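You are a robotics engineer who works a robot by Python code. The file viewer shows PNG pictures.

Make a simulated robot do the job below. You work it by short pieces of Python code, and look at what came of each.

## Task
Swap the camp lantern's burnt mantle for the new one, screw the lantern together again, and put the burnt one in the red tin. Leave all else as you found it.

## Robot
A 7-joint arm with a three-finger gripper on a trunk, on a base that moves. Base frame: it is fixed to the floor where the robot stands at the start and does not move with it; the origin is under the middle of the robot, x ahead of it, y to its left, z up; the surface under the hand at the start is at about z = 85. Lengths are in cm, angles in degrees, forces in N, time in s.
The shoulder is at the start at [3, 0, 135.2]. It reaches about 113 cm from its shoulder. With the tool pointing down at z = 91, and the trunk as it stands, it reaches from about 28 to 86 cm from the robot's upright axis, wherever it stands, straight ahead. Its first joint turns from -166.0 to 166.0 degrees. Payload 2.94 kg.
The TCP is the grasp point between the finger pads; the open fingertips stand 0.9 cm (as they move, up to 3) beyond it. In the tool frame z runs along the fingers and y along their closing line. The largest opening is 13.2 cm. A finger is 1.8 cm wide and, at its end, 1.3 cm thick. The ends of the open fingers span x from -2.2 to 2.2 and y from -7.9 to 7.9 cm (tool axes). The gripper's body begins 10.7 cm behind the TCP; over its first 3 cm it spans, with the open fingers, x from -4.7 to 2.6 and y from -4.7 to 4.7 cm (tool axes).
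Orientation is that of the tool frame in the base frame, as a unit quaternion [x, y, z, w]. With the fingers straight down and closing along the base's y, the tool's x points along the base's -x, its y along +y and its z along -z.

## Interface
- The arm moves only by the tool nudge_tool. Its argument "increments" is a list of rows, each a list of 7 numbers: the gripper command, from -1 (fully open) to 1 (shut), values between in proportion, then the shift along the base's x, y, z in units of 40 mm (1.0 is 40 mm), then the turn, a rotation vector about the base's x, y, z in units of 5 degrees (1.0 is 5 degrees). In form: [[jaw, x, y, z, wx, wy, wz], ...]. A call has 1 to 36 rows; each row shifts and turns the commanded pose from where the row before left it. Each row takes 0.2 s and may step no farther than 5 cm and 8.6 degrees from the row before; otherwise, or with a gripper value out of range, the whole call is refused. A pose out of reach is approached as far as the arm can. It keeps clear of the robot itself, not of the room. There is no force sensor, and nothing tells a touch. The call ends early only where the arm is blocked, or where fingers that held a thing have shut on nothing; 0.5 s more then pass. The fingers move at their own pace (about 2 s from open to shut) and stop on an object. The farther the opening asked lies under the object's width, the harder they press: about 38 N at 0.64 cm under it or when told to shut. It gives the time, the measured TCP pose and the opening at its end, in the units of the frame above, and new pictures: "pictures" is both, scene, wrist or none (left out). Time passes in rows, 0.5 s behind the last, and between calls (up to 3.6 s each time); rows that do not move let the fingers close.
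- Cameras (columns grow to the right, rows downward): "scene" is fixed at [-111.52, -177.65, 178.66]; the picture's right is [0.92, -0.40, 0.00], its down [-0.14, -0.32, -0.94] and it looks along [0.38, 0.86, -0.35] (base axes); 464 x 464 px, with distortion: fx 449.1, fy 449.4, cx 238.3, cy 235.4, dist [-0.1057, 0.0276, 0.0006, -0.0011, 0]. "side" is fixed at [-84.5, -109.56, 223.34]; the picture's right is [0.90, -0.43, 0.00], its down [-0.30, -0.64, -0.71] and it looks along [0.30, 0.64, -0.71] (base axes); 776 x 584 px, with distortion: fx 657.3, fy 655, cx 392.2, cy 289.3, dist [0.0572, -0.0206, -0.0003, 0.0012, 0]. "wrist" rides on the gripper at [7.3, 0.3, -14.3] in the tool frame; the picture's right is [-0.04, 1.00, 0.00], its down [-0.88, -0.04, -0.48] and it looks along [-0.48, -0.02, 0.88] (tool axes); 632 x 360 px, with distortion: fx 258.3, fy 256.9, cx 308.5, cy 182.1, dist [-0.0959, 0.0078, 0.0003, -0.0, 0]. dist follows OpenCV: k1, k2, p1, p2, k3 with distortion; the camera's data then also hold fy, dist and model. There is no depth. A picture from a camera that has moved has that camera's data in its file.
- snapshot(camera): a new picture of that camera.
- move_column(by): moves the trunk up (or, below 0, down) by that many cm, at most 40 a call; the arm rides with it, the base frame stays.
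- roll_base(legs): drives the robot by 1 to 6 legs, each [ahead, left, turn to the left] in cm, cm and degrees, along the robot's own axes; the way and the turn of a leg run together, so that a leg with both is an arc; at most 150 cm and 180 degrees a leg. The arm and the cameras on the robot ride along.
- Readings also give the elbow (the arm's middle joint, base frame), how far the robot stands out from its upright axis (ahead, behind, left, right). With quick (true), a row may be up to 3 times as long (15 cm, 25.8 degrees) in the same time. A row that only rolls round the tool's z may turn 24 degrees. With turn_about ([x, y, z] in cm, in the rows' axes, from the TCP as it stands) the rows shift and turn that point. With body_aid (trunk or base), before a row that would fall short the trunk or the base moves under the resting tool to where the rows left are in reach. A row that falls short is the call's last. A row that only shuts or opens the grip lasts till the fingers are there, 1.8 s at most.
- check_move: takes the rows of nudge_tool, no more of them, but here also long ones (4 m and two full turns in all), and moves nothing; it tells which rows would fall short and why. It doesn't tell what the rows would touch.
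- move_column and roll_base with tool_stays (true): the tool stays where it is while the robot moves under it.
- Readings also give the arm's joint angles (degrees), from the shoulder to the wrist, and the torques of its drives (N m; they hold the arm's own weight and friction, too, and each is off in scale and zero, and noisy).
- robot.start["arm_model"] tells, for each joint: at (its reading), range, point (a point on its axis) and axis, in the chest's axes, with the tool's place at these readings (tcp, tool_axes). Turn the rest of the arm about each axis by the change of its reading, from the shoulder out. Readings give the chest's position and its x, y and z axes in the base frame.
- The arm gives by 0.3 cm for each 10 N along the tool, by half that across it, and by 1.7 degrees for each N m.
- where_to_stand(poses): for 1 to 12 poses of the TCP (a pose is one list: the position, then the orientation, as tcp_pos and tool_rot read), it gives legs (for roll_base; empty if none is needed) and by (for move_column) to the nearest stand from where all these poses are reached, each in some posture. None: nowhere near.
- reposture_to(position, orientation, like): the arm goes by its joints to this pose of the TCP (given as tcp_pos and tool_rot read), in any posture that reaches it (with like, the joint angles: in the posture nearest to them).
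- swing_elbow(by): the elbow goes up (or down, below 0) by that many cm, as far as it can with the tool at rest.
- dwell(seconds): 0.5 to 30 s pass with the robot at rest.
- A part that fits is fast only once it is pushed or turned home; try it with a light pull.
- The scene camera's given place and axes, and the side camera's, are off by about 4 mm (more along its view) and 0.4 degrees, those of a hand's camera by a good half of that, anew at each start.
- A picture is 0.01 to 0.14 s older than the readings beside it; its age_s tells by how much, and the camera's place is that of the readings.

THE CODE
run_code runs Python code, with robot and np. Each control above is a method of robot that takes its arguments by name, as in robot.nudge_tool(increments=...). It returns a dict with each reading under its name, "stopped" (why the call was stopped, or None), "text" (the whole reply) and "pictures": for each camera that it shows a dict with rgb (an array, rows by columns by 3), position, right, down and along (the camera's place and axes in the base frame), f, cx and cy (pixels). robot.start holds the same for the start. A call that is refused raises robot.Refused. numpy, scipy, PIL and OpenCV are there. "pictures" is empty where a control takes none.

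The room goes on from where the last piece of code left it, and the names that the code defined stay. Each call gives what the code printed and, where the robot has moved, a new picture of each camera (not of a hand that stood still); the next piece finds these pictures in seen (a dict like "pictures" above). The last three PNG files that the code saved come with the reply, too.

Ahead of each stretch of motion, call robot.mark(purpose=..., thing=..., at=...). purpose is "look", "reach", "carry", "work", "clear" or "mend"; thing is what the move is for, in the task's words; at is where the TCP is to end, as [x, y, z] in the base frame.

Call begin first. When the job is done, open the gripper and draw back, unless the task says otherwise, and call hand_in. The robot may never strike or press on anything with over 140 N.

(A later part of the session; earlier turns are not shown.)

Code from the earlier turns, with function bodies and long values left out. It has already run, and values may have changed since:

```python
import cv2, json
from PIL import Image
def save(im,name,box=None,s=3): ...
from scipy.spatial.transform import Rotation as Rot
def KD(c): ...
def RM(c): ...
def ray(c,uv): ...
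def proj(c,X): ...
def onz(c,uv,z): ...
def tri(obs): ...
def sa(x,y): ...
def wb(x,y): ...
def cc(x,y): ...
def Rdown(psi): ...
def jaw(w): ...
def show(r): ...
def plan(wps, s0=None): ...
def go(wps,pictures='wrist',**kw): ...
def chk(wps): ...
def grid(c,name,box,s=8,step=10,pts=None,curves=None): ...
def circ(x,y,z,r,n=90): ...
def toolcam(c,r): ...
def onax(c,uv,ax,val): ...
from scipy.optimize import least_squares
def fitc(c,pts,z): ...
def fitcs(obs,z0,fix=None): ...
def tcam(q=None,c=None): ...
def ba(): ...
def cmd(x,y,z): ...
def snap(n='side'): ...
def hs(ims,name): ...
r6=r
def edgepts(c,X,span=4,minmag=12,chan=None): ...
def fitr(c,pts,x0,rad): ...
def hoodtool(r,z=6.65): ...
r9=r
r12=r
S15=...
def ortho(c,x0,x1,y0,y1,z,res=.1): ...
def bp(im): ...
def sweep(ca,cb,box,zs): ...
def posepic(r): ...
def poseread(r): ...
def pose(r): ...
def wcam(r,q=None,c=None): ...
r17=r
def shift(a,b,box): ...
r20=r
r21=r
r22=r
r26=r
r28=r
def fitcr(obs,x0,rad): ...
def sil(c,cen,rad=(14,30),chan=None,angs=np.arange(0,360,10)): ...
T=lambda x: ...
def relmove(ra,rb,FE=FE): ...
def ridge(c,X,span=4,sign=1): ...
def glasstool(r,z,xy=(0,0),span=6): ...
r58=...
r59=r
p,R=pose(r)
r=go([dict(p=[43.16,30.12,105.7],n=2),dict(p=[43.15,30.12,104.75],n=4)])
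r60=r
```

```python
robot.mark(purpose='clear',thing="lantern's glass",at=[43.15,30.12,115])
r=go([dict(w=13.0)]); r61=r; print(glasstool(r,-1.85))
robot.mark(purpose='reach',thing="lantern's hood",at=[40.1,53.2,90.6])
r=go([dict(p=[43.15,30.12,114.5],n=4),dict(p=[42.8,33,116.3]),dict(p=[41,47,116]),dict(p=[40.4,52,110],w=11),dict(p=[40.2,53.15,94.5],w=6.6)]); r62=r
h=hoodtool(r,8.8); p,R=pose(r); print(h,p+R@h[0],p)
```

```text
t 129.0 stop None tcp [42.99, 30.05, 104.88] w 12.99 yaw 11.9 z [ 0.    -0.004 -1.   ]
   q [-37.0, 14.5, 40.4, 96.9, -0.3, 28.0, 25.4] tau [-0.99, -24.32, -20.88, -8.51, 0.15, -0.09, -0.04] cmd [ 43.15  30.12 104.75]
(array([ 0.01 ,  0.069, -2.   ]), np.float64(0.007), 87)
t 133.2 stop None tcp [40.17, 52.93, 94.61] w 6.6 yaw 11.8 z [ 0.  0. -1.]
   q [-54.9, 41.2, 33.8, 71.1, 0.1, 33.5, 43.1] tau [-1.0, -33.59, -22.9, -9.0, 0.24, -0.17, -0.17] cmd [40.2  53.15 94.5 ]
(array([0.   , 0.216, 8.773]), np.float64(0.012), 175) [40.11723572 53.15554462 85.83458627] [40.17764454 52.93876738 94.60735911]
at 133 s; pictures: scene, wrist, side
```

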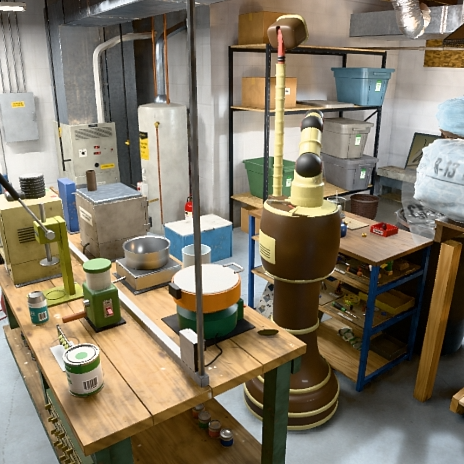

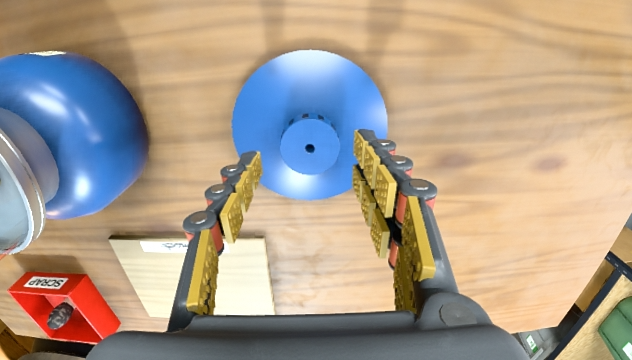

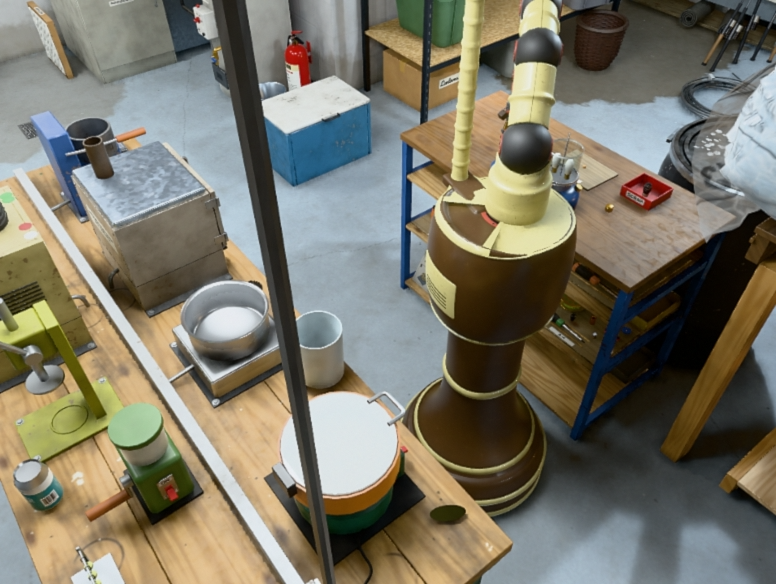

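```python
r=go([dict(p=[40.18,53.28,90.55],w=6.0,n=3),dict(w=4.2)]); r63=r
print(hoodtool(r,4.85))
robot.mark(purpose='carry',thing="lantern's hood",at=[43.1,30.2,111.9])
r=go([dict(p=[40.18,53.28,94],n=2),dict(p=[40.2,52.5,111]),dict(p=[40.6,49,118]),dict(p=[41.3,44,120.3]),dict(p=[43,32,120.3]),dict(p=[43.2,30.18,118.5],n=2)]); r64=r
h=hoodtool(r,4.85); p,R=pose(r); print(h,p+R@h[0],p)
S64=snap();C64=snap('scene')
hs([grid(S64,None,(535,90,615,205),8),grid(C64,None,(315,160,365,230),13)],'b.png')
hs([grid(T(r22),None,(255,115,365,215),5),grid(T(r64),None,(255,115,365,215),5)],'a.png')
```

```text
t 135.6 stop None tcp [40.13, 53.15, 90.48] w 4.71 yaw 11.8 z [-0.     0.002 -1.   ]
   q [-55.0, 45.7, 34.1, 68.3, 0.2, 31.4, 43.1] tau [-1.7, -35.43, -23.5, -10.22, 0.2, -0.04, -0.15] cmd [40.18 53.28 90.55]
(array([3.000e-03, 3.300e-02, 4.733e+00]), np.float64(0.011), 173)
t 139.7 stop None tcp [43.16, 30.19, 118.66] w 4.71 yaw 11.8 z [-0.002 -0.    -1.   ]
   q [-36.8, 3.6, 33.3, 99.7, 0.1, 43.2, 25.0] tau [-0.79, -22.95, -21.33, -11.37, 0.11, -0.11, 0.01] cmd [ 43.2   30.18 118.5 ]
(array([-0.008,  0.03 ,  4.744]), np.float64(0.016), 171) [ 43.09739156  30.17826152 113.91218357] [ 43.11004416  30.14483026 118.6561505 ]
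at 140 s; pictures: scene, wrist, side, b.png, a.png
```

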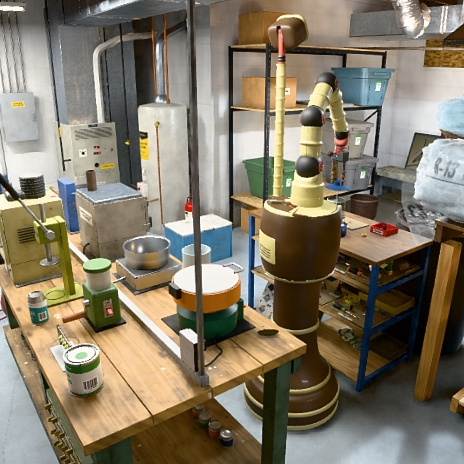

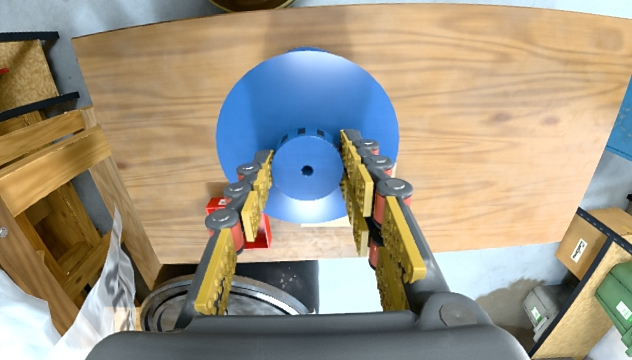

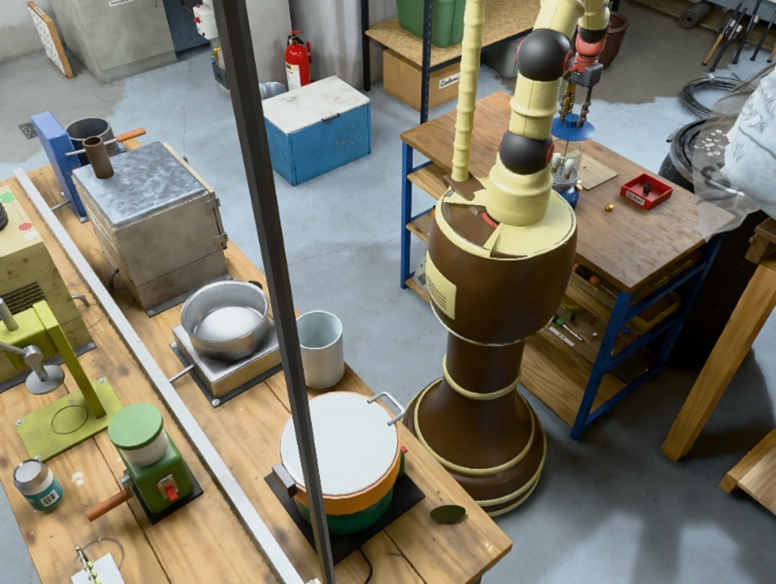

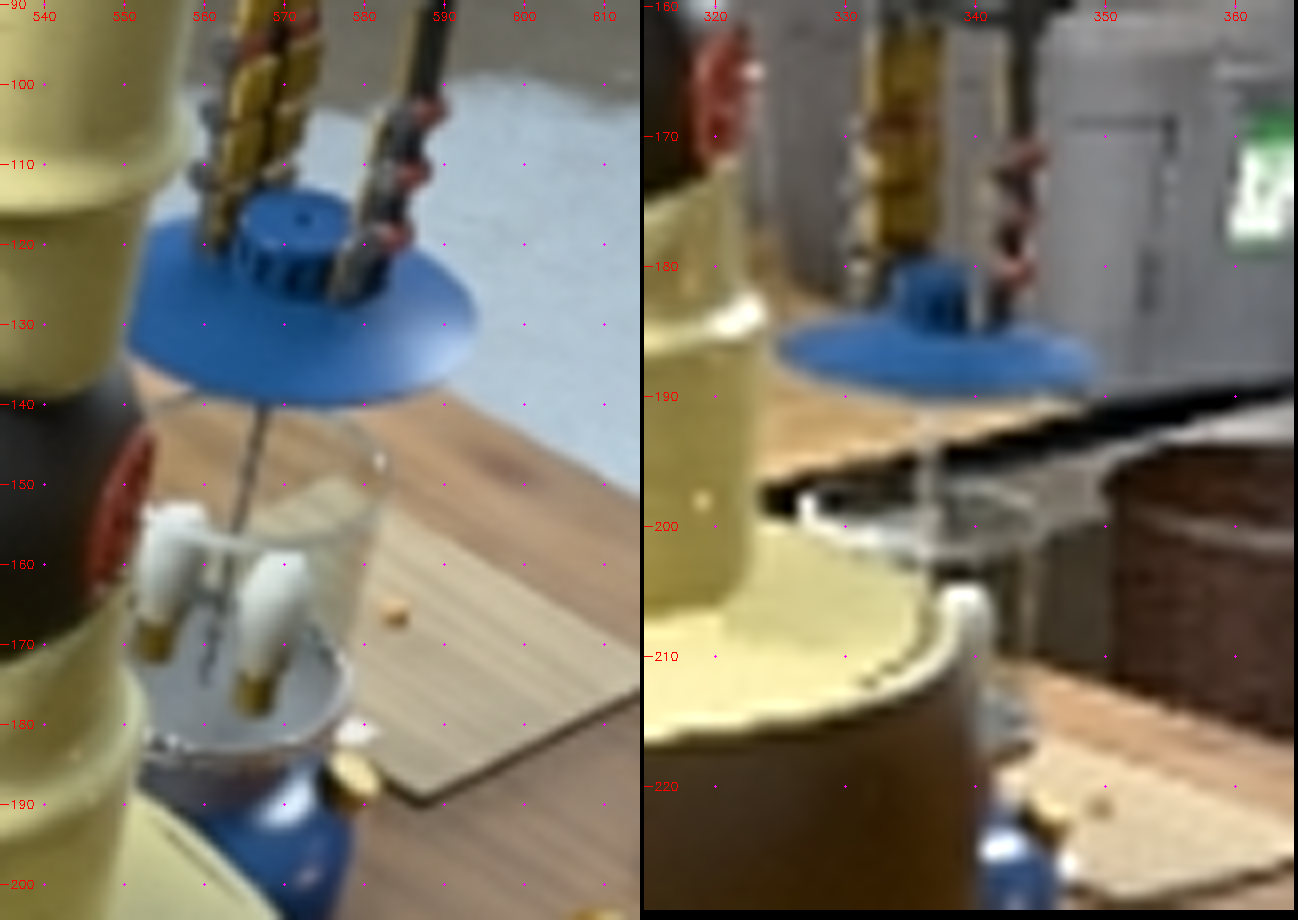

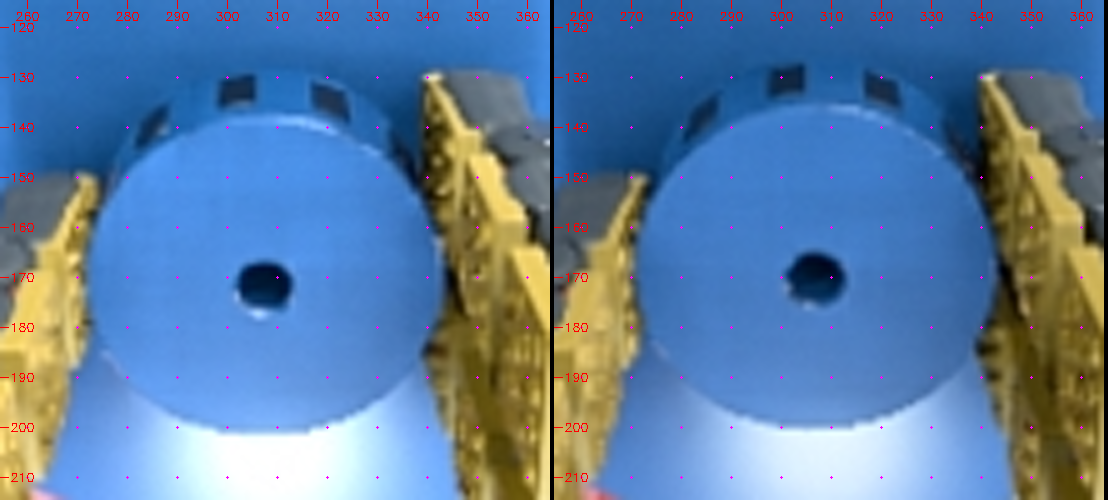

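```python
TAB=np.array([[39.2,-13.6],[92.3,-2.0],[92.3-.214*108,-2.0+.977*108],[39.2-.214*108,-13.6+.977*108]],np.float32)
def gimg(r):
    g=np.log(r['pictures']['wrist']['rgb'].astype(np.float32).mean(2)+15); g=cv2.GaussianBlur(g,(0,0),.8)-cv2.GaussianBlur(g,(0,0),8)
    return np.clip(128+g*200,0,255).astype(np.uint8)
MASK=np.full((360,632),255,np.uint8); MASK[30:,200:420]=0; MASK[115:,70:560]=0; MASK[40:160,390:500]=0; MASK[:10]=0;MASK[-10:]=0;MASK[:,:10]=0;MASK[:,-10:]=0
def relpose(ra,rb,verbose=False):
    ca,cb=wcam(ra),wcam(rb); A,B=gimg(ra),gimg(rb)
    pa=cv2.goodFeaturesToTrack(A,300,.02,6,mask=MASK,blockSize=5)[:,0]
    zs=np.array([85. if cv2.pointPolygonTest(TAB,tuple(map(float,onz(ca,p,85)[:2])),True)>-.7 else 30. for p in pa])
    O=np.array([ray(ca,p)[1] for p in pa]); ok=O[:,2]<-.15; pa,zs,O=pa[ok],zs[ok],O[ok]
    d0=(zs-ca['position'][2])/O[:,2]
    pb0=proj(cb,ca['position']+O*d0[:,None]).astype(np.float32)
    lk=dict(winSize=(15,15),maxLevel=1,flags=cv2.OPTFLOW_USE_INITIAL_FLOW,criteria=(3,50,.001))
    pb,s1,_=cv2.calcOpticalFlowPyrLK(A,B,pa,pb0.copy(),**lk); pa2,s2,_=cv2.calcOpticalFlowPyrLK(B,A,pb,pa.copy(),**lk)
    ok=(s1[:,0]&s2[:,0]).astype(bool)&(np.linalg.norm(pa2-pa,axis=1)<.3)
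    return pa[ok],pb[ok],zs[ok]
def tracks(ref,others):
    tr={}
    for j,o in enumerate(others):
        pa,pb,zs=relpose(ref,o)
        for a,b,z in zip(pa,pb,zs): tr.setdefault(tuple(a),{'z':z,'o':{0:a}})['o'][j+1]=b
    return [t for t in tr.values() if len(t['o'])>=len(others)]
from scipy.sparse import lil_matrix
def locate(views,rods):
    tr=tracks(views[0],views[1:]); n=len(views); P0=[pose(v) for v in views]
    c0=wcam(views[0]); X0=np.array([onz(c0,t['o'][0],t['z']) for t in tr]); zp=np.array([t['z'] for t in tr]); zsig=np.where(zp>80,.3,40)
    idx=[[i for i,t in enumerate(tr) if j in t['o']] for j in range(n)]; uvs=[np.array([tr[i]['o'][j] for i in idx[j]]) for j in range(n)]
    Tc=tcam()
    def tool(j,x,X):
        p,R=P0[j]; q=x[6*j:6*j+6]; R=Rot.from_rotvec(np.radians(q[3:])).as_matrix()@R; return (X-(p+q[:3]))@R
    def res(x):
        X=X0+x[6*n+3:].reshape(-1,3); rod=np.array([43.1,30.17,112.05])+x[6*n:6*n+3]; out=[]
        for j in range(n):
            out+=[x[6*j:6*j+3]/.08,x[6*j+3:6*j+6]/.1,((proj(Tc,tool(j,x,X[idx[j]]))-uvs[j])/.2).ravel()]
            if rods[j] is not None: out.append((proj(Tc,tool(j,x,rod))[0]-rods[j])/.3)
        out.append((X[:,2]-zp)/zsig); out.append([x[6*n+2]/.1]); return np.concatenate(out)
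    f=least_squares(res,np.zeros(6*n+3+3*len(tr)),loss='cauchy',f_scale=1.5,x_scale='jac',max_nfev=25)
    rod=np.array([43.1,30.17,112.05])+f.x[6*n:6*n+3]
    return rod,[tool(j,f.x,rod).round(3) for j in range(n)],len(tr),np.median(np.abs(f.fun))
RODS={'r20':(305,155.5),'r26':(303.3,161.7),'r58':(305.9,166),'r21':(306.6,181.7)}
import time; t0=time.time()
print(locate([r20,r26,r58,r21,r22,r64],[RODS['r20'],RODS['r26'],RODS['r58'],RODS['r21'],None,None]),time.time()-t0)
print(locate([r20,r26,r58,r21,r22,r64],[RODS['r20'],None,None,None,None,None]))
```

```text
(array([ 43.16881124,  30.13360896, 112.08456775]), [array([-0.08 , -0.139,  3.787]), array([ 0.012, -0.223,  2.505]), array([-0.119, -0.045,  2.041]), array([-0.21 ,  0.02 , -0.065]), array([-0.283, -0.056,  7.655]), array([-0.448, -0.33 ,  6.085])], 59, np.float64(0.5037799548101418)) 2.52817702293396
(array([ 43.17272037,  30.10849234, 112.05      ]), [array([-0.051, -0.13 ,  3.881]), array([-0.031, -0.251,  2.544]), array([-0.186, -0.283,  1.976]), array([-0.214, -0.039, -0.093]), array([-1.210e-01, -6.000e-03,  8.056e+00]), array([-0.073, -0.056,  6.606])], 59, np.float64(1.6080880196756908))
at 140 s; pictures: none, as the robot has not moved
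```

```python
def locate(views,rods,dbg=False,minv=3):
    trd={}
    for j,o in enumerate(views[1:]):
        pa,pb,zs=relpose(views[0],o)
        for a,b,z in zip(pa,pb,zs): trd.setdefault(tuple(a),{'z':z,'o':{0:a}})['o'][j+1]=b
    tr=[t for t in trd.values() if len(t['o'])>=min(minv,len(views))]
    n=len(views); P0=[pose(v) for v in views]
    c0=wcam(views[0]); X0=np.array([onz(c0,t['o'][0],t['z']) for t in tr]); zp=np.array([t['z'] for t in tr]); zsig=np.where(zp>80,.4,40)
    idx=[[i for i,t in enumerate(tr) if j in t['o']] for j in range(n)]; uvs=[np.array([tr[i]['o'][j] for i in idx[j]]) for j in range(n)]
    wt=[np.ones(len(i)) for i in idx]; Tc=tcam()
    def tool(j,x,X):
        p,R=P0[j]; q=x[6*j:6*j+6]; R=Rot.from_rotvec(np.radians(q[3:])).as_matrix()@R; return (X-(p+q[:3]))@R
    def err(j,x): return proj(Tc,tool(j,x,(X0+x[6*n+3:].reshape(-1,3))[idx[j]]))-uvs[j]
    def res(x,sig):
        X=X0+x[6*n+3:].reshape(-1,3); rod=np.array([43.1,30.17,112.05])+x[6*n:6*n+3]; out=[]
        for j in range(n):
            out+=[x[6*j:6*j+3]/.08,x[6*j+3:6*j+6]/.1,(err(j,x)*wt[j][:,None]/sig).ravel()]
            if rods[j] is not None: out.append((proj(Tc,tool(j,x,rod))[0]-rods[j])/.4)
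        out.append((X[:,2]-zp)/zsig); out.append([x[6*n+2]/.1]); return np.concatenate(out)
    x=np.zeros(6*n+3+3*len(tr))
    for sig in (2,1,.5,.3,.3,.3):
        f=least_squares(res,x,args=(sig,),method='lm',max_nfev=3*len(x)); x=f.x
        for j in range(n): wt[j]=1/(1+(np.linalg.norm(err(j,x),axis=1)/(1.5*sig))**2)
    rod=np.array([43.1,30.17,112.05])+x[6*n:6*n+3]
    if dbg:
        im=views[0]['pictures']['wrist']['rgb'].copy(); im=cv2.resize(im,None,fx=2,fy=2)
        for uv,w in zip(uvs[0],wt[0]): cv2.circle(im,tuple((uv*2).astype(int)),4,(0,255,0) if w>.6 else (255,0,0),1)
        Image.fromarray(im).save('a.png')
    print('rod',rod.round(2),'n',[len(i) for i in idx],'med',[np.median(np.linalg.norm(err(j,x),axis=1)).round(2) for j in range(n)])
    return np.array([tool(j,x,rod).round(3) for j in range(n)])
V=[r20,r26,r58,r21,r22,r64]
print(locate(V,[RODS['r20'],RODS['r26'],RODS['r58'],RODS['r21'],None,None],True))
print(locate(V,[RODS['r20'],None,None,None,None,None]))
print(locate(V[::-1],[RODS['r20'],RODS['r26'],RODS['r58'],RODS['r21'],None,None][::-1])[::-1])
```

```text
rod [ 43.16  30.17 112.05] n [91, 83, 68, 56, 72, 76] med [np.float64(0.14), np.float64(0.16), np.float64(0.1), np.float64(0.12), np.float64(0.12), np.float64(0.17)]
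[[-8.400e-02 -1.080e-01  3.886e+00]
 [ 3.000e-03 -2.320e-01  2.524e+00]
 [-1.360e-01 -5.800e-02  2.042e+00]
 [-1.940e-01  1.700e-02 -1.110e-01]
 [-1.390e-01  2.000e-02  8.075e+00]
 [-9.300e-02 -4.500e-02  6.522e+00]]
rod [ 43.21  30.09 112.05] n [91, 83, 68, 56, 72, 76] med [np.float64(0.13), np.float64(0.16), np.float64(0.11), np.float64(0.12), np.float64(0.12), np.float64(0.17)]
[[-0.101 -0.127  3.906]
 [-0.037 -0.335  2.526]
 [-0.214 -0.215  2.025]
 [-0.211 -0.061 -0.09 ]
 [-0.177 -0.063  8.077]
 [-0.126 -0.129  6.526]]
rod [ 43.15  30.16 112.05] n [82, 72, 48, 68, 63, 75] med [np.float64(0.12), np.float64(0.09), np.float64(0.1), np.float64(0.11), np.float64(0.13), np.float64(0.12)]
[[-8.600e-02 -1.130e-01  3.896e+00]
 [ 2.000e-03 -2.340e-01  2.523e+00]
 [-1.400e-01 -5.700e-02  2.057e+00]
 [-2.040e-01  1.900e-02 -9.800e-02]
 [-9.300e-02 -7.000e-03  8.078e+00]
 [-8.200e-02 -7.000e-02  6.516e+00]]
at 140 s; pictures: a.png
```

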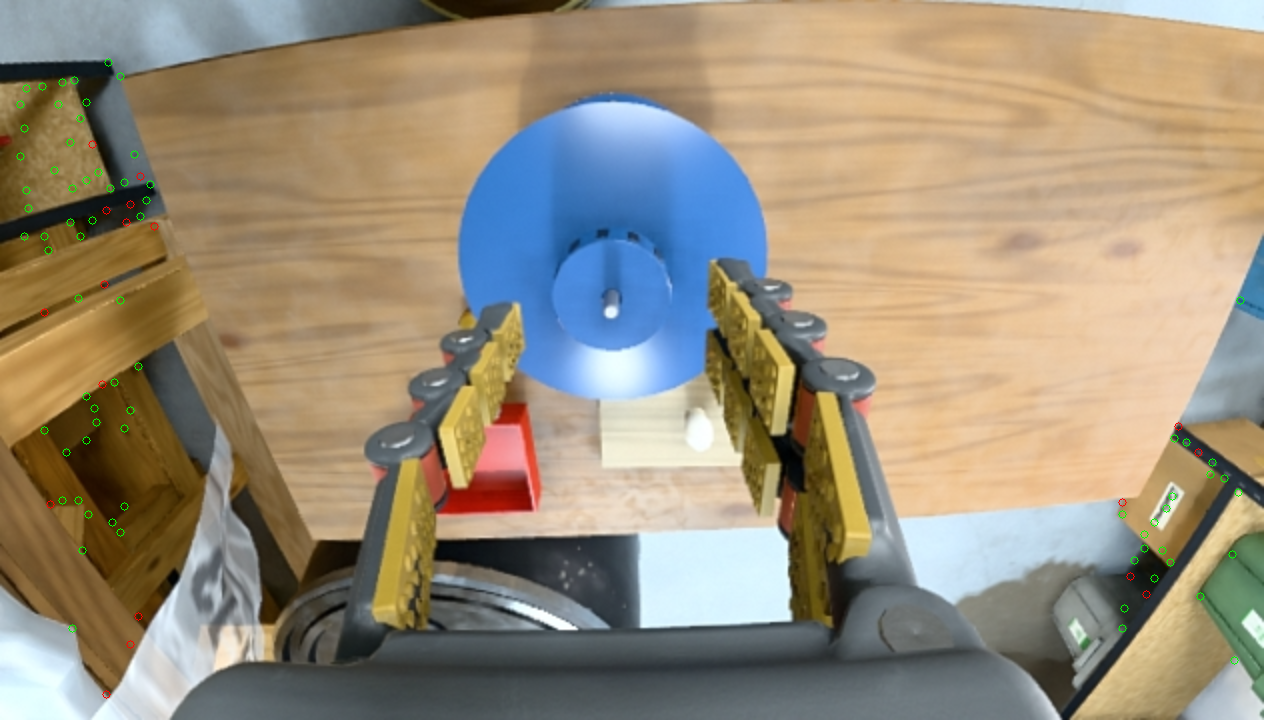

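```python
RS=[]
for z in (117.1,116.0,115.0,114.1,113.2,112.6):
    r=go([dict(p=[43.27,30.12,z],n=2)]); RS.append(r)
    lag=pose(r)[0][2]-z; print('   lag',lag.round(2),hoodtool(r,4.75)[0])
    if lag>.33: break
hs([grid(T(x),None,(270,130,345,205),5) for x in RS[-3:]],'a.png')
```

```text
t 140.6 stop None tcp [43.12, 29.95, 117.28] w 4.71 yaw 11.8 z [-0.002 -0.    -1.   ]
   q [-36.7, 4.3, 34.2, 99.8, 0.1, 41.5, 25.0] tau [-0.59, -23.89, -22.43, -11.58, 0.1, 0.12, -0.1] cmd [ 43.27  30.12 117.1 ]
   lag 0.17 [-0.007  0.032  4.748]
t 141.4 stop None tcp [43.08, 30.09, 116.22] w 4.71 yaw 11.8 z [-0.002  0.002 -1.   ]
   q [-36.7, 5.1, 34.8, 99.7, 0.2, 40.2, 24.9] tau [-0.9, -22.68, -21.5, -10.53, 0.08, 0.24, -0.19] cmd [ 43.27  30.12 116.  ]
   lag 0.16 [-0.006  0.032  4.75 ]
t 142.0 stop None tcp [42.94, 30.07, 115.09] w 4.71 yaw 11.8 z [-0.002 -0.    -1.   ]
   q [-36.8, 5.8, 35.4, 99.6, 0.1, 39.0, 25.0] tau [-1.02, -22.39, -21.42, -10.24, 0.01, 0.31, -0.17] cmd [ 43.27  30.12 115.  ]
   lag 0.12 [-0.008  0.033  4.746]
t 142.8 stop None tcp [43.17, 30.1, 114.21] w 4.71 yaw 11.8 z [-0.002  0.002 -1.   ]
   q [-36.7, 6.5, 35.9, 99.5, 0.2, 37.9, 24.8] tau [-0.08, -23.72, -21.68, -10.16, 0.01, 0.46, -0.11] cmd [ 43.27  30.12 114.1 ]
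   lag 0.04 [-0.008  0.032  4.747]
t 143.6 stop None tcp [43.15, 30.1, 113.37] w 4.71 yaw 11.8 z [-0.002  0.002 -1.   ]
   q [-36.7, 7.1, 36.4, 99.3, 0.2, 37.0, 24.8] tau [0.27, -23.78, -21.55, -9.77, 0.01, 0.31, -0.18] cmd [ 43.27  30.12 113.2 ]
   lag 0.14 [-0.01   0.033  4.742]
t 144.3 stop None tcp [43.12, 30.08, 112.73] w 4.71 yaw 11.8 z [-0.002  0.002 -1.   ]
   q [-36.7, 7.6, 36.7, 99.2, 0.3, 36.3, 24.7] tau [-0.5, -23.86, -20.77, -9.85, -0.17, 0.16, -0.17] cmd [ 43.27  30.12 112.6 ]
   lag 0.09 [-0.009  0.032  4.746]
at 144 s; pictures: scene, wrist, side, a.png
```

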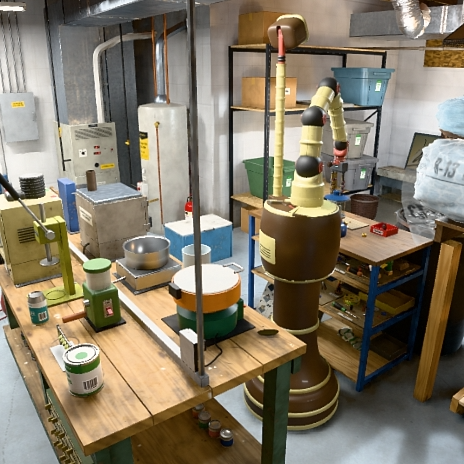

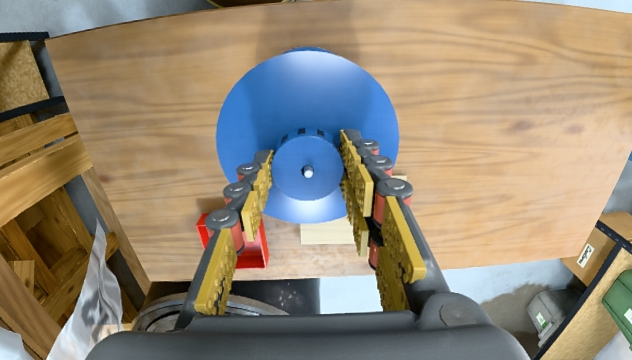

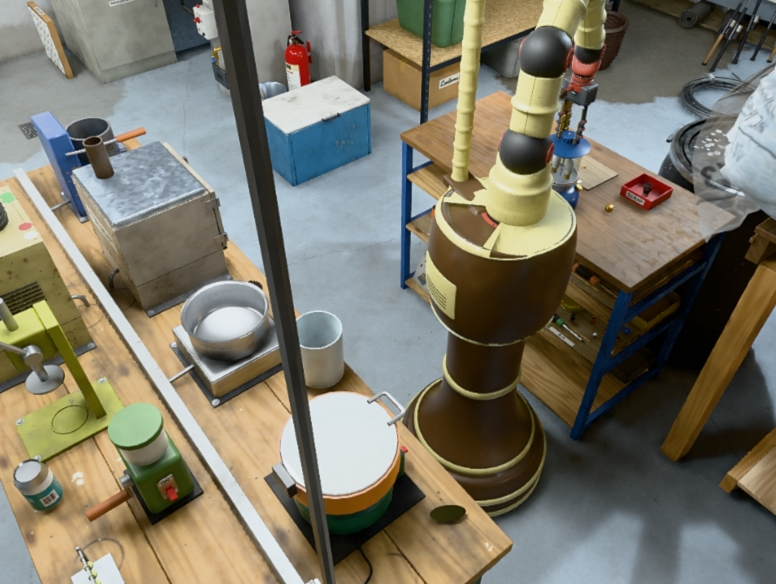

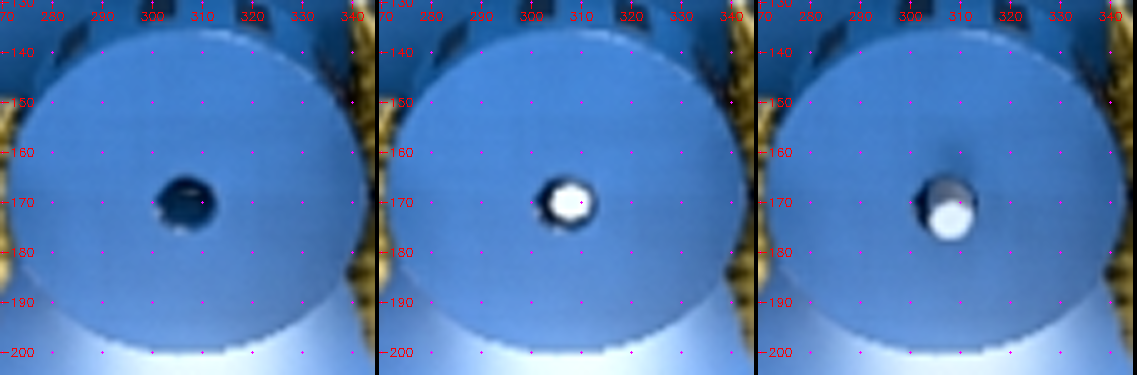

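```python
r=go([dict(p=[43.22,30.17,111.55],n=4)]); r65=r
h=hoodtool(r,4.75); p,R=pose(r); print(h,p+R@h[0],p)
hs([grid(T(x),None,(270,130,345,205),8) for x in (r21,r65)],'a.png')
hs([grid(S15,None,(540,110,610,200),8),grid(snap(),None,(540,110,610,200),8)],'b.png')
```

```text
t 145.4 stop None tcp [43.08, 30.07, 111.69] w 4.71 yaw 11.8 z [-0.002 -0.002 -1.   ]
   q [-36.8, 8.4, 37.1, 98.8, 0.1, 35.5, 25.1] tau [-0.41, -22.96, -20.5, -9.48, 0.35, -0.15, -0.44] cmd [ 43.22  30.17 111.55]
(array([-0.008,  0.031,  4.748]), np.float64(0.015), 172) [ 43.09362641  30.1903407  106.94636592] [ 43.10966051  30.16560936 111.69438238]
at 145 s; pictures: scene, wrist, side, a.png, b.png
```

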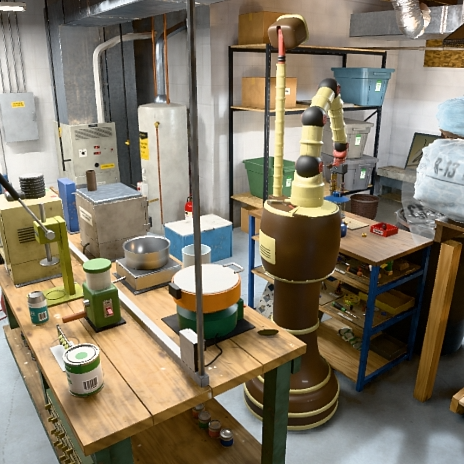

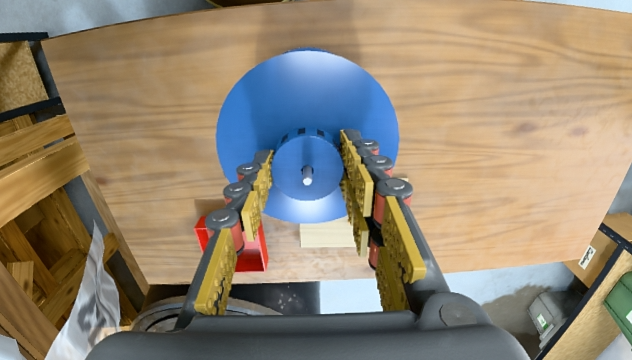

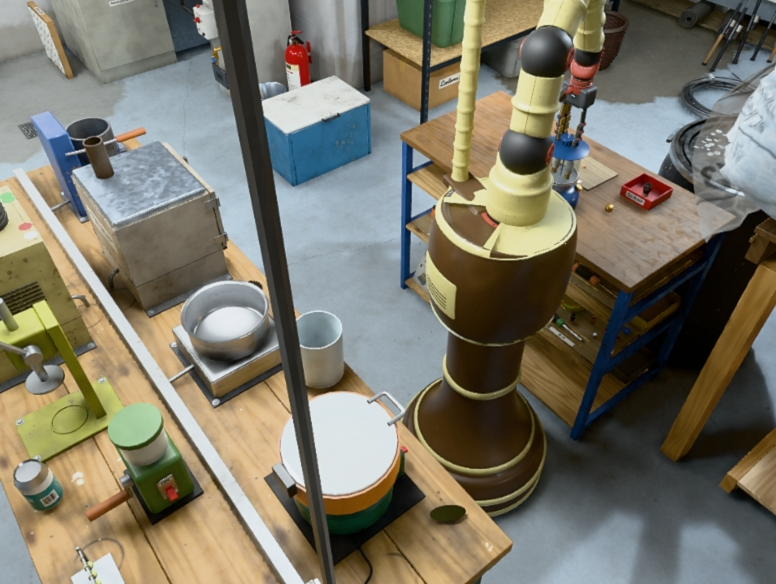

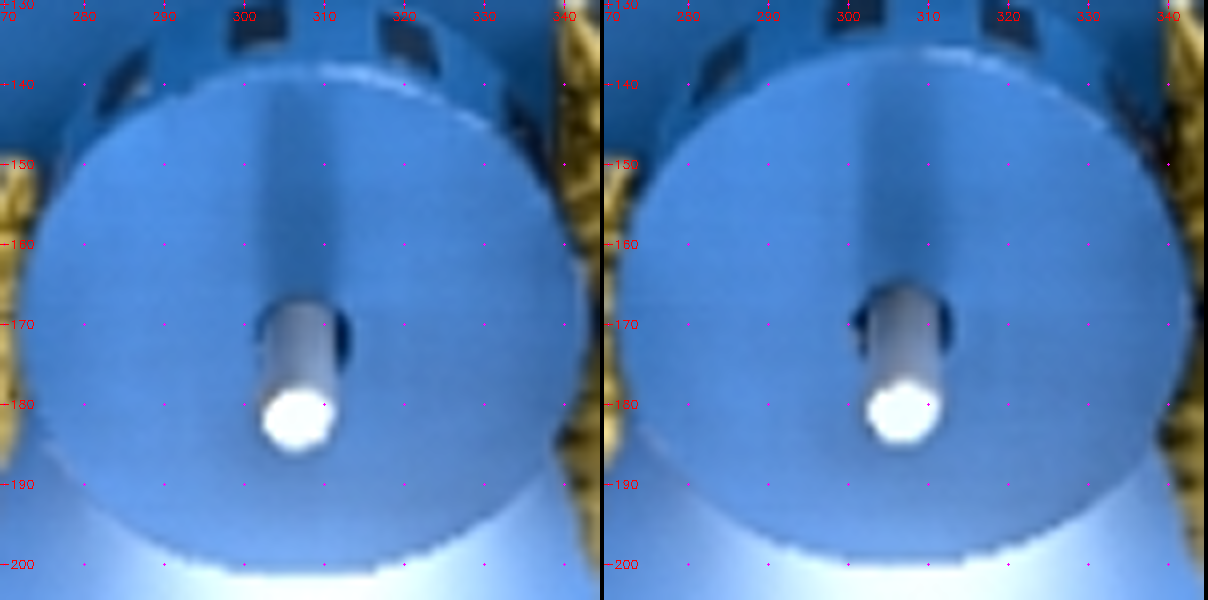

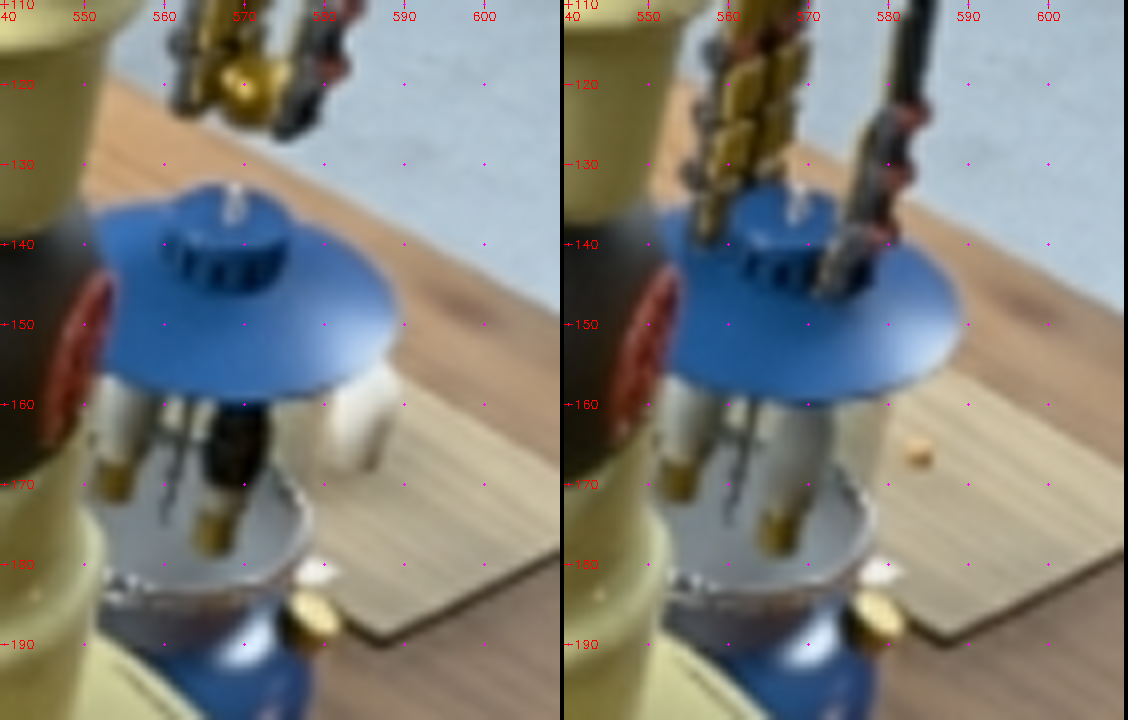

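```python
robot.mark(purpose='clear',thing="lantern's hood",at=[43.2,30.2,117])
r=go([dict(w=6.2)]); r66=r; h=hoodtool(r,4.75); p,R=pose(r); print(h,p+R@h[0],p)
robot.mark(purpose='reach',thing="lantern's top nut",at=[57.1,19.05,88.1])
r=go([dict(p=[43.22,30.17,116],n=2),dict(p=[46,28,117.3],R=Rdown(20)),dict(p=[52,23,116.5],R=Rdown(42),w=5.5),dict(p=[55.8,20,110],R=Rdown(62),w=5),dict(p=[57.15,19.05,92],R=Rdown(104),w=4.6)]); r67=r
p,R=pose(r); print(p)
W67=wcam(r)
hs([grid(W67,None,(270,115,345,190),8),grid(W67,None,(270,115,345,190),8,curves=[circ(57.1,19.05,85.0,1.3),circ(57.1,19.05,86.7,1.3)])],'a.png')
```

```text
t 146.3 stop None tcp [43.16, 30.15, 111.61] w 6.14 yaw 11.6 z [-0.002 -0.004 -1.   ]
   q [-36.9, 8.6, 37.2, 98.7, 0.0, 35.4, 25.2] tau [0.31, -23.81, -20.77, -9.64, 0.13, -0.01, -0.23] cmd [ 43.22  30.17 111.55]
(array([-0.017, -0.018,  4.519]), np.float64(0.018), 173) [ 43.11603383  30.1574229  107.090819  ] [ 43.11144596  30.18483985 111.60980133]
t 150.2 stop None tcp [57.18, 18.84, 92.03] w 4.65 yaw 103.8 z [-0.003 -0.    -1.   ]
   q [-19.0, 35.4, 40.3, 79.5, 0.5, 24.6, -85.2] tau [-0.71, -30.91, -21.09, -7.99, 0.07, 0.09, -0.1] cmd [57.15 19.05 92.  ]
[57.22593805 18.81297202 92.03323966]
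at 150 s; pictures: scene, wrist, side, a.png
```

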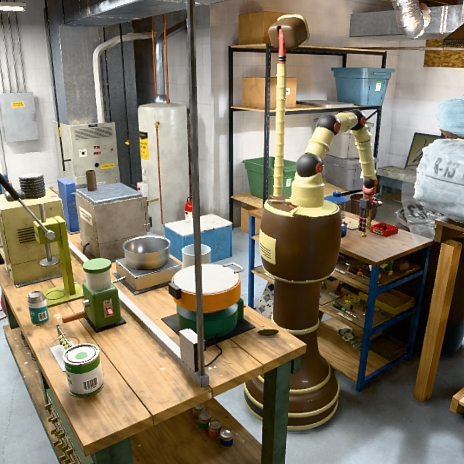

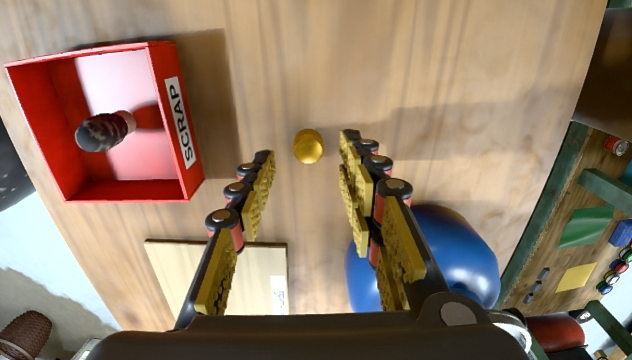

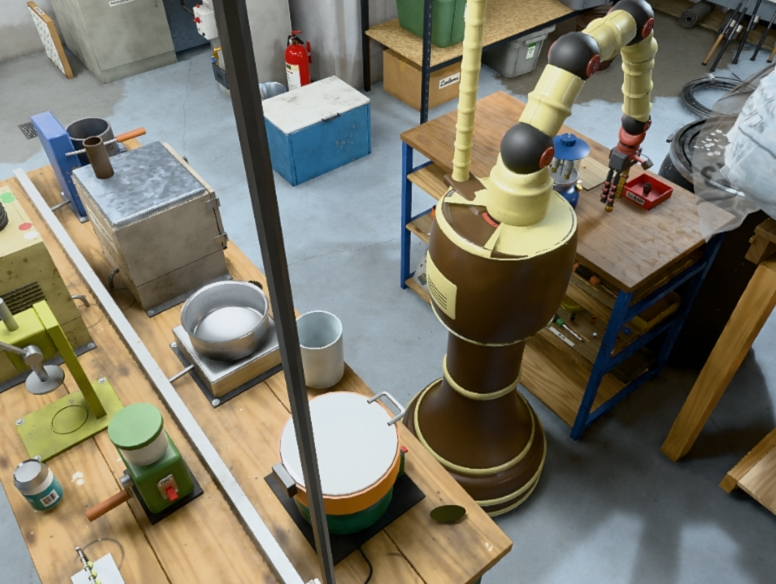

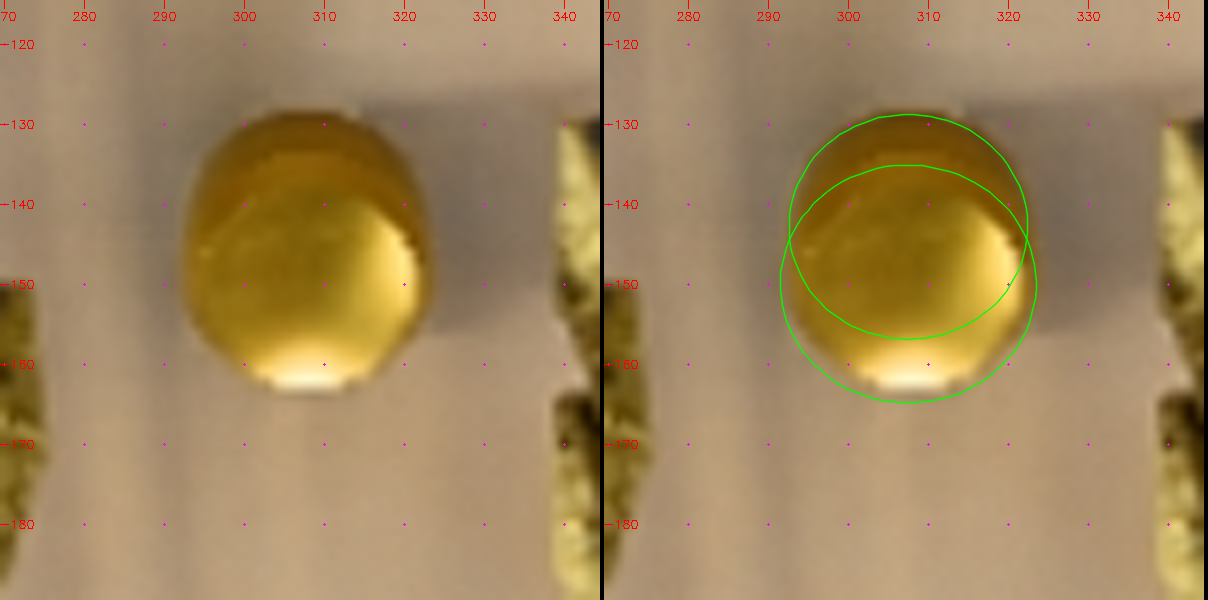

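```python
r=go([dict(p=[57.08,19.12,88.05],w=3.8,n=4)]); r68=r
print(pose(r)[0])
nc=[circ(0,.05,3.1,1.3),circ(0,.05,1.5,1.3)]
hs([grid(T(x),None,(275,125,340,200),7,curves=nc) for x in (r6,r17,r68)],'a.png')
```

```text
t 151.5 stop None tcp [56.96, 18.75, 88.17] w 3.95 yaw 103.6 z [-0.002  0.001 -1.   ]
   q [-19.1, 39.5, 41.1, 77.0, 0.6, 22.0, -85.1] tau [-0.4, -32.46, -20.48, -7.26, 0.1, 0.08, -0.07] cmd [57.08 19.12 88.05]
[57.03553342 18.83791387 88.12820058]
at 152 s; pictures: scene, wrist, side, a.png
```

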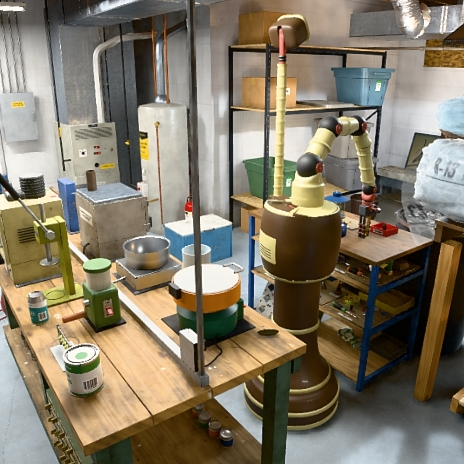

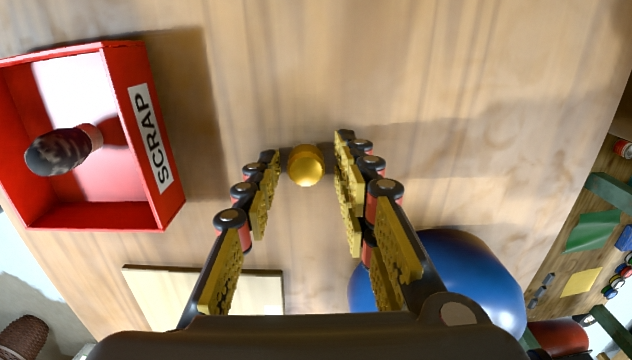

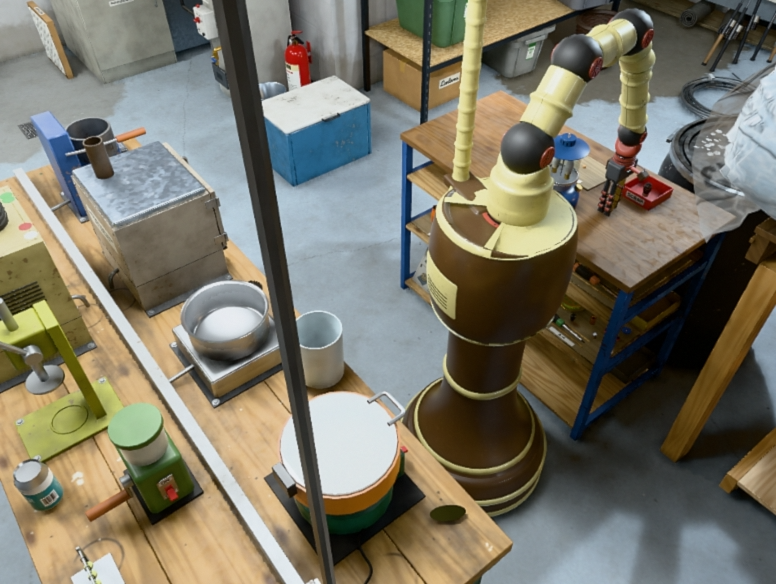

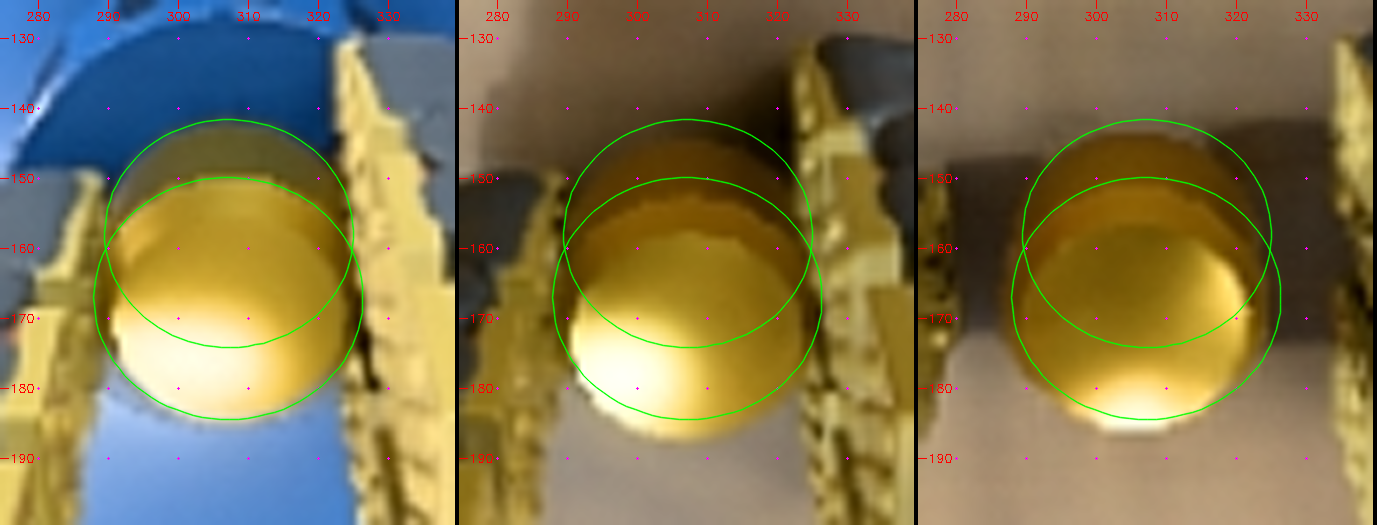

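```python
r=go([dict(p=[57.12,19.24,88.05],w=3.4),dict(w=1.7)]); r69=r
robot.mark(purpose='carry',thing="lantern's top nut",at=[43.1,30.2,114.3])
wp=[dict(p=[57.1,19.2,92],n=2),dict(p=[55.8,20,110],rv=[0,0,45]),dict(p=[52,23,117.5],rv=[0,0,24]),dict(p=[46,28,119],rv=[0,0,22]),dict(p=[43.2,30.2,118],rv=[0,0,9],n=2)]
chk(wp)
if r['gripper_width']>2.2:
    r=go(wp); r70=r
    h=hoodtool(r,11.1); p,R=pose(r); print(h,p+R@h[0],p)
    hs([grid(T(x),None,(275,115,340,200),7,curves=nc) for x in (r6,r69,r70)],'a.png')
```

```text
t 153.2 stop None tcp [57.07, 19.17, 88.2] w 2.48 yaw 103.6 z [-0.003 -0.    -1.   ]
   q [-19.3, 39.7, 40.9, 76.8, 0.4, 22.4, -84.7] tau [-0.85, -33.25, -20.79, -7.1, 0.04, -0.12, -0.19] cmd [57.12 19.24 88.05]
16 every row is in reach
t 157.0 stop None tcp [43.04, 30.13, 118.11] w 2.48 yaw -156.0 z [ 0.  0. -1.]
   q [-36.8, 3.7, 33.9, 99.7, 0.1, 42.4, -167.2] tau [-0.04, -21.82, -21.41, -12.26, 0.22, 0.0, -0.25] cmd [ 43.2  30.2 118. ]
(array([-1.8000e-02,  8.0000e-03,  1.1073e+01]), np.float64(0.017), 170) [ 43.08170658  30.12705901 107.06004323] [ 43.0860355   30.13543011 118.13305674]
at 157 s; pictures: scene, wrist, side, a.png
```

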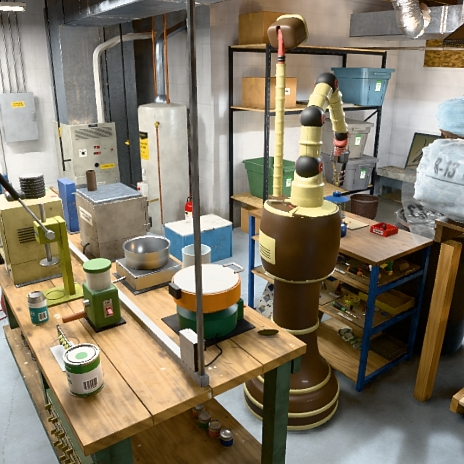

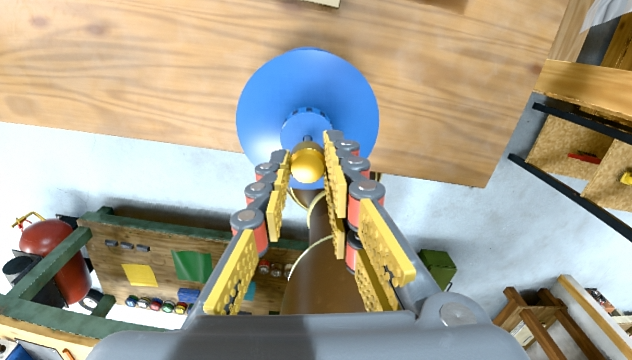

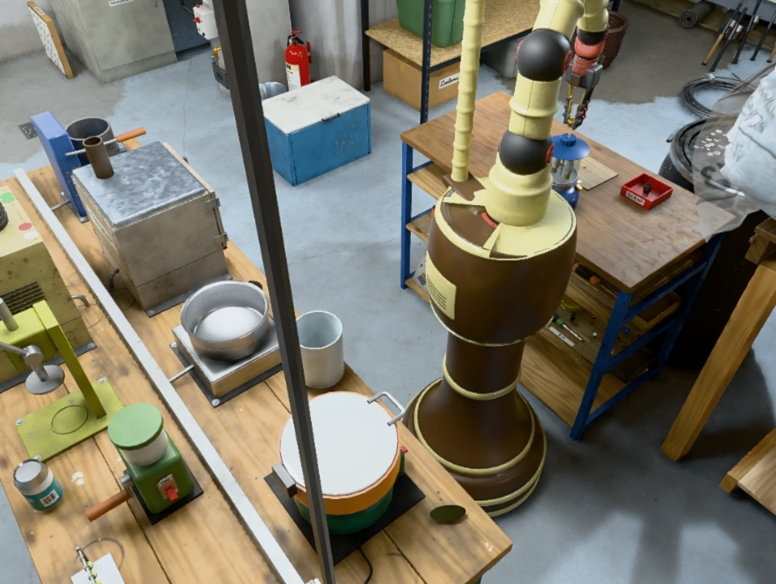

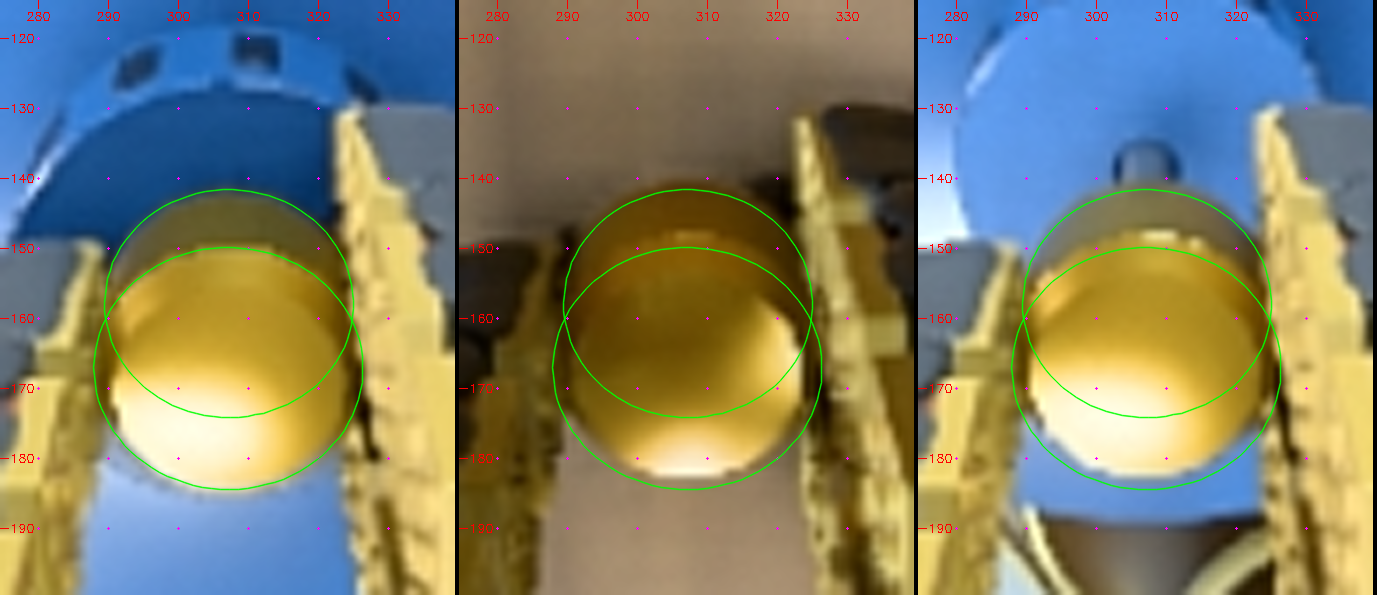

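```python
r=go([dict(p=[43.06,30.2,115.6],n=3)]); r71=r
h=hoodtool(r,8.7); p,R=pose(r); print(h,p+R@h[0],p)
for a in (r6,r9,r12): print(shift(T(a),T(r71),(292,146,322,180)),hoodtool(a,7)[0])
hs([grid(T(x),None,(275,115,340,200),7,curves=nc) for x in (r12,r71)],'a.png')
```

```text
t 158.1 stop None tcp [42.91, 30.24, 115.73] w 2.48 yaw -156.1 z [ 0.    -0.002 -1.   ]
   q [-37.0, 5.3, 35.2, 99.6, 0.1, 39.7, -166.9] tau [-1.04, -22.56, -21.45, -10.97, 0.1, 0.06, 0.0] cmd [ 43.06  30.2  115.6 ]
(array([-0.023,  0.062,  8.721]), np.float64(0.017), 167) [ 42.91531461  30.14069295 106.96912853] [ 42.90720855  30.22071589 115.69000834]
(array([-0.05, -1.88], dtype=float32), 0.983) [3.000e-03 9.100e-02 6.927e+00]
(array([ 0.89, -1.49], dtype=float32), 0.982) [-0.017 -0.038  7.071]
(array([ 0.18, -1.03], dtype=float32), 0.986) [4.000e-03 9.600e-02 7.206e+00]
at 158 s; pictures: scene, wrist, side, a.png
```

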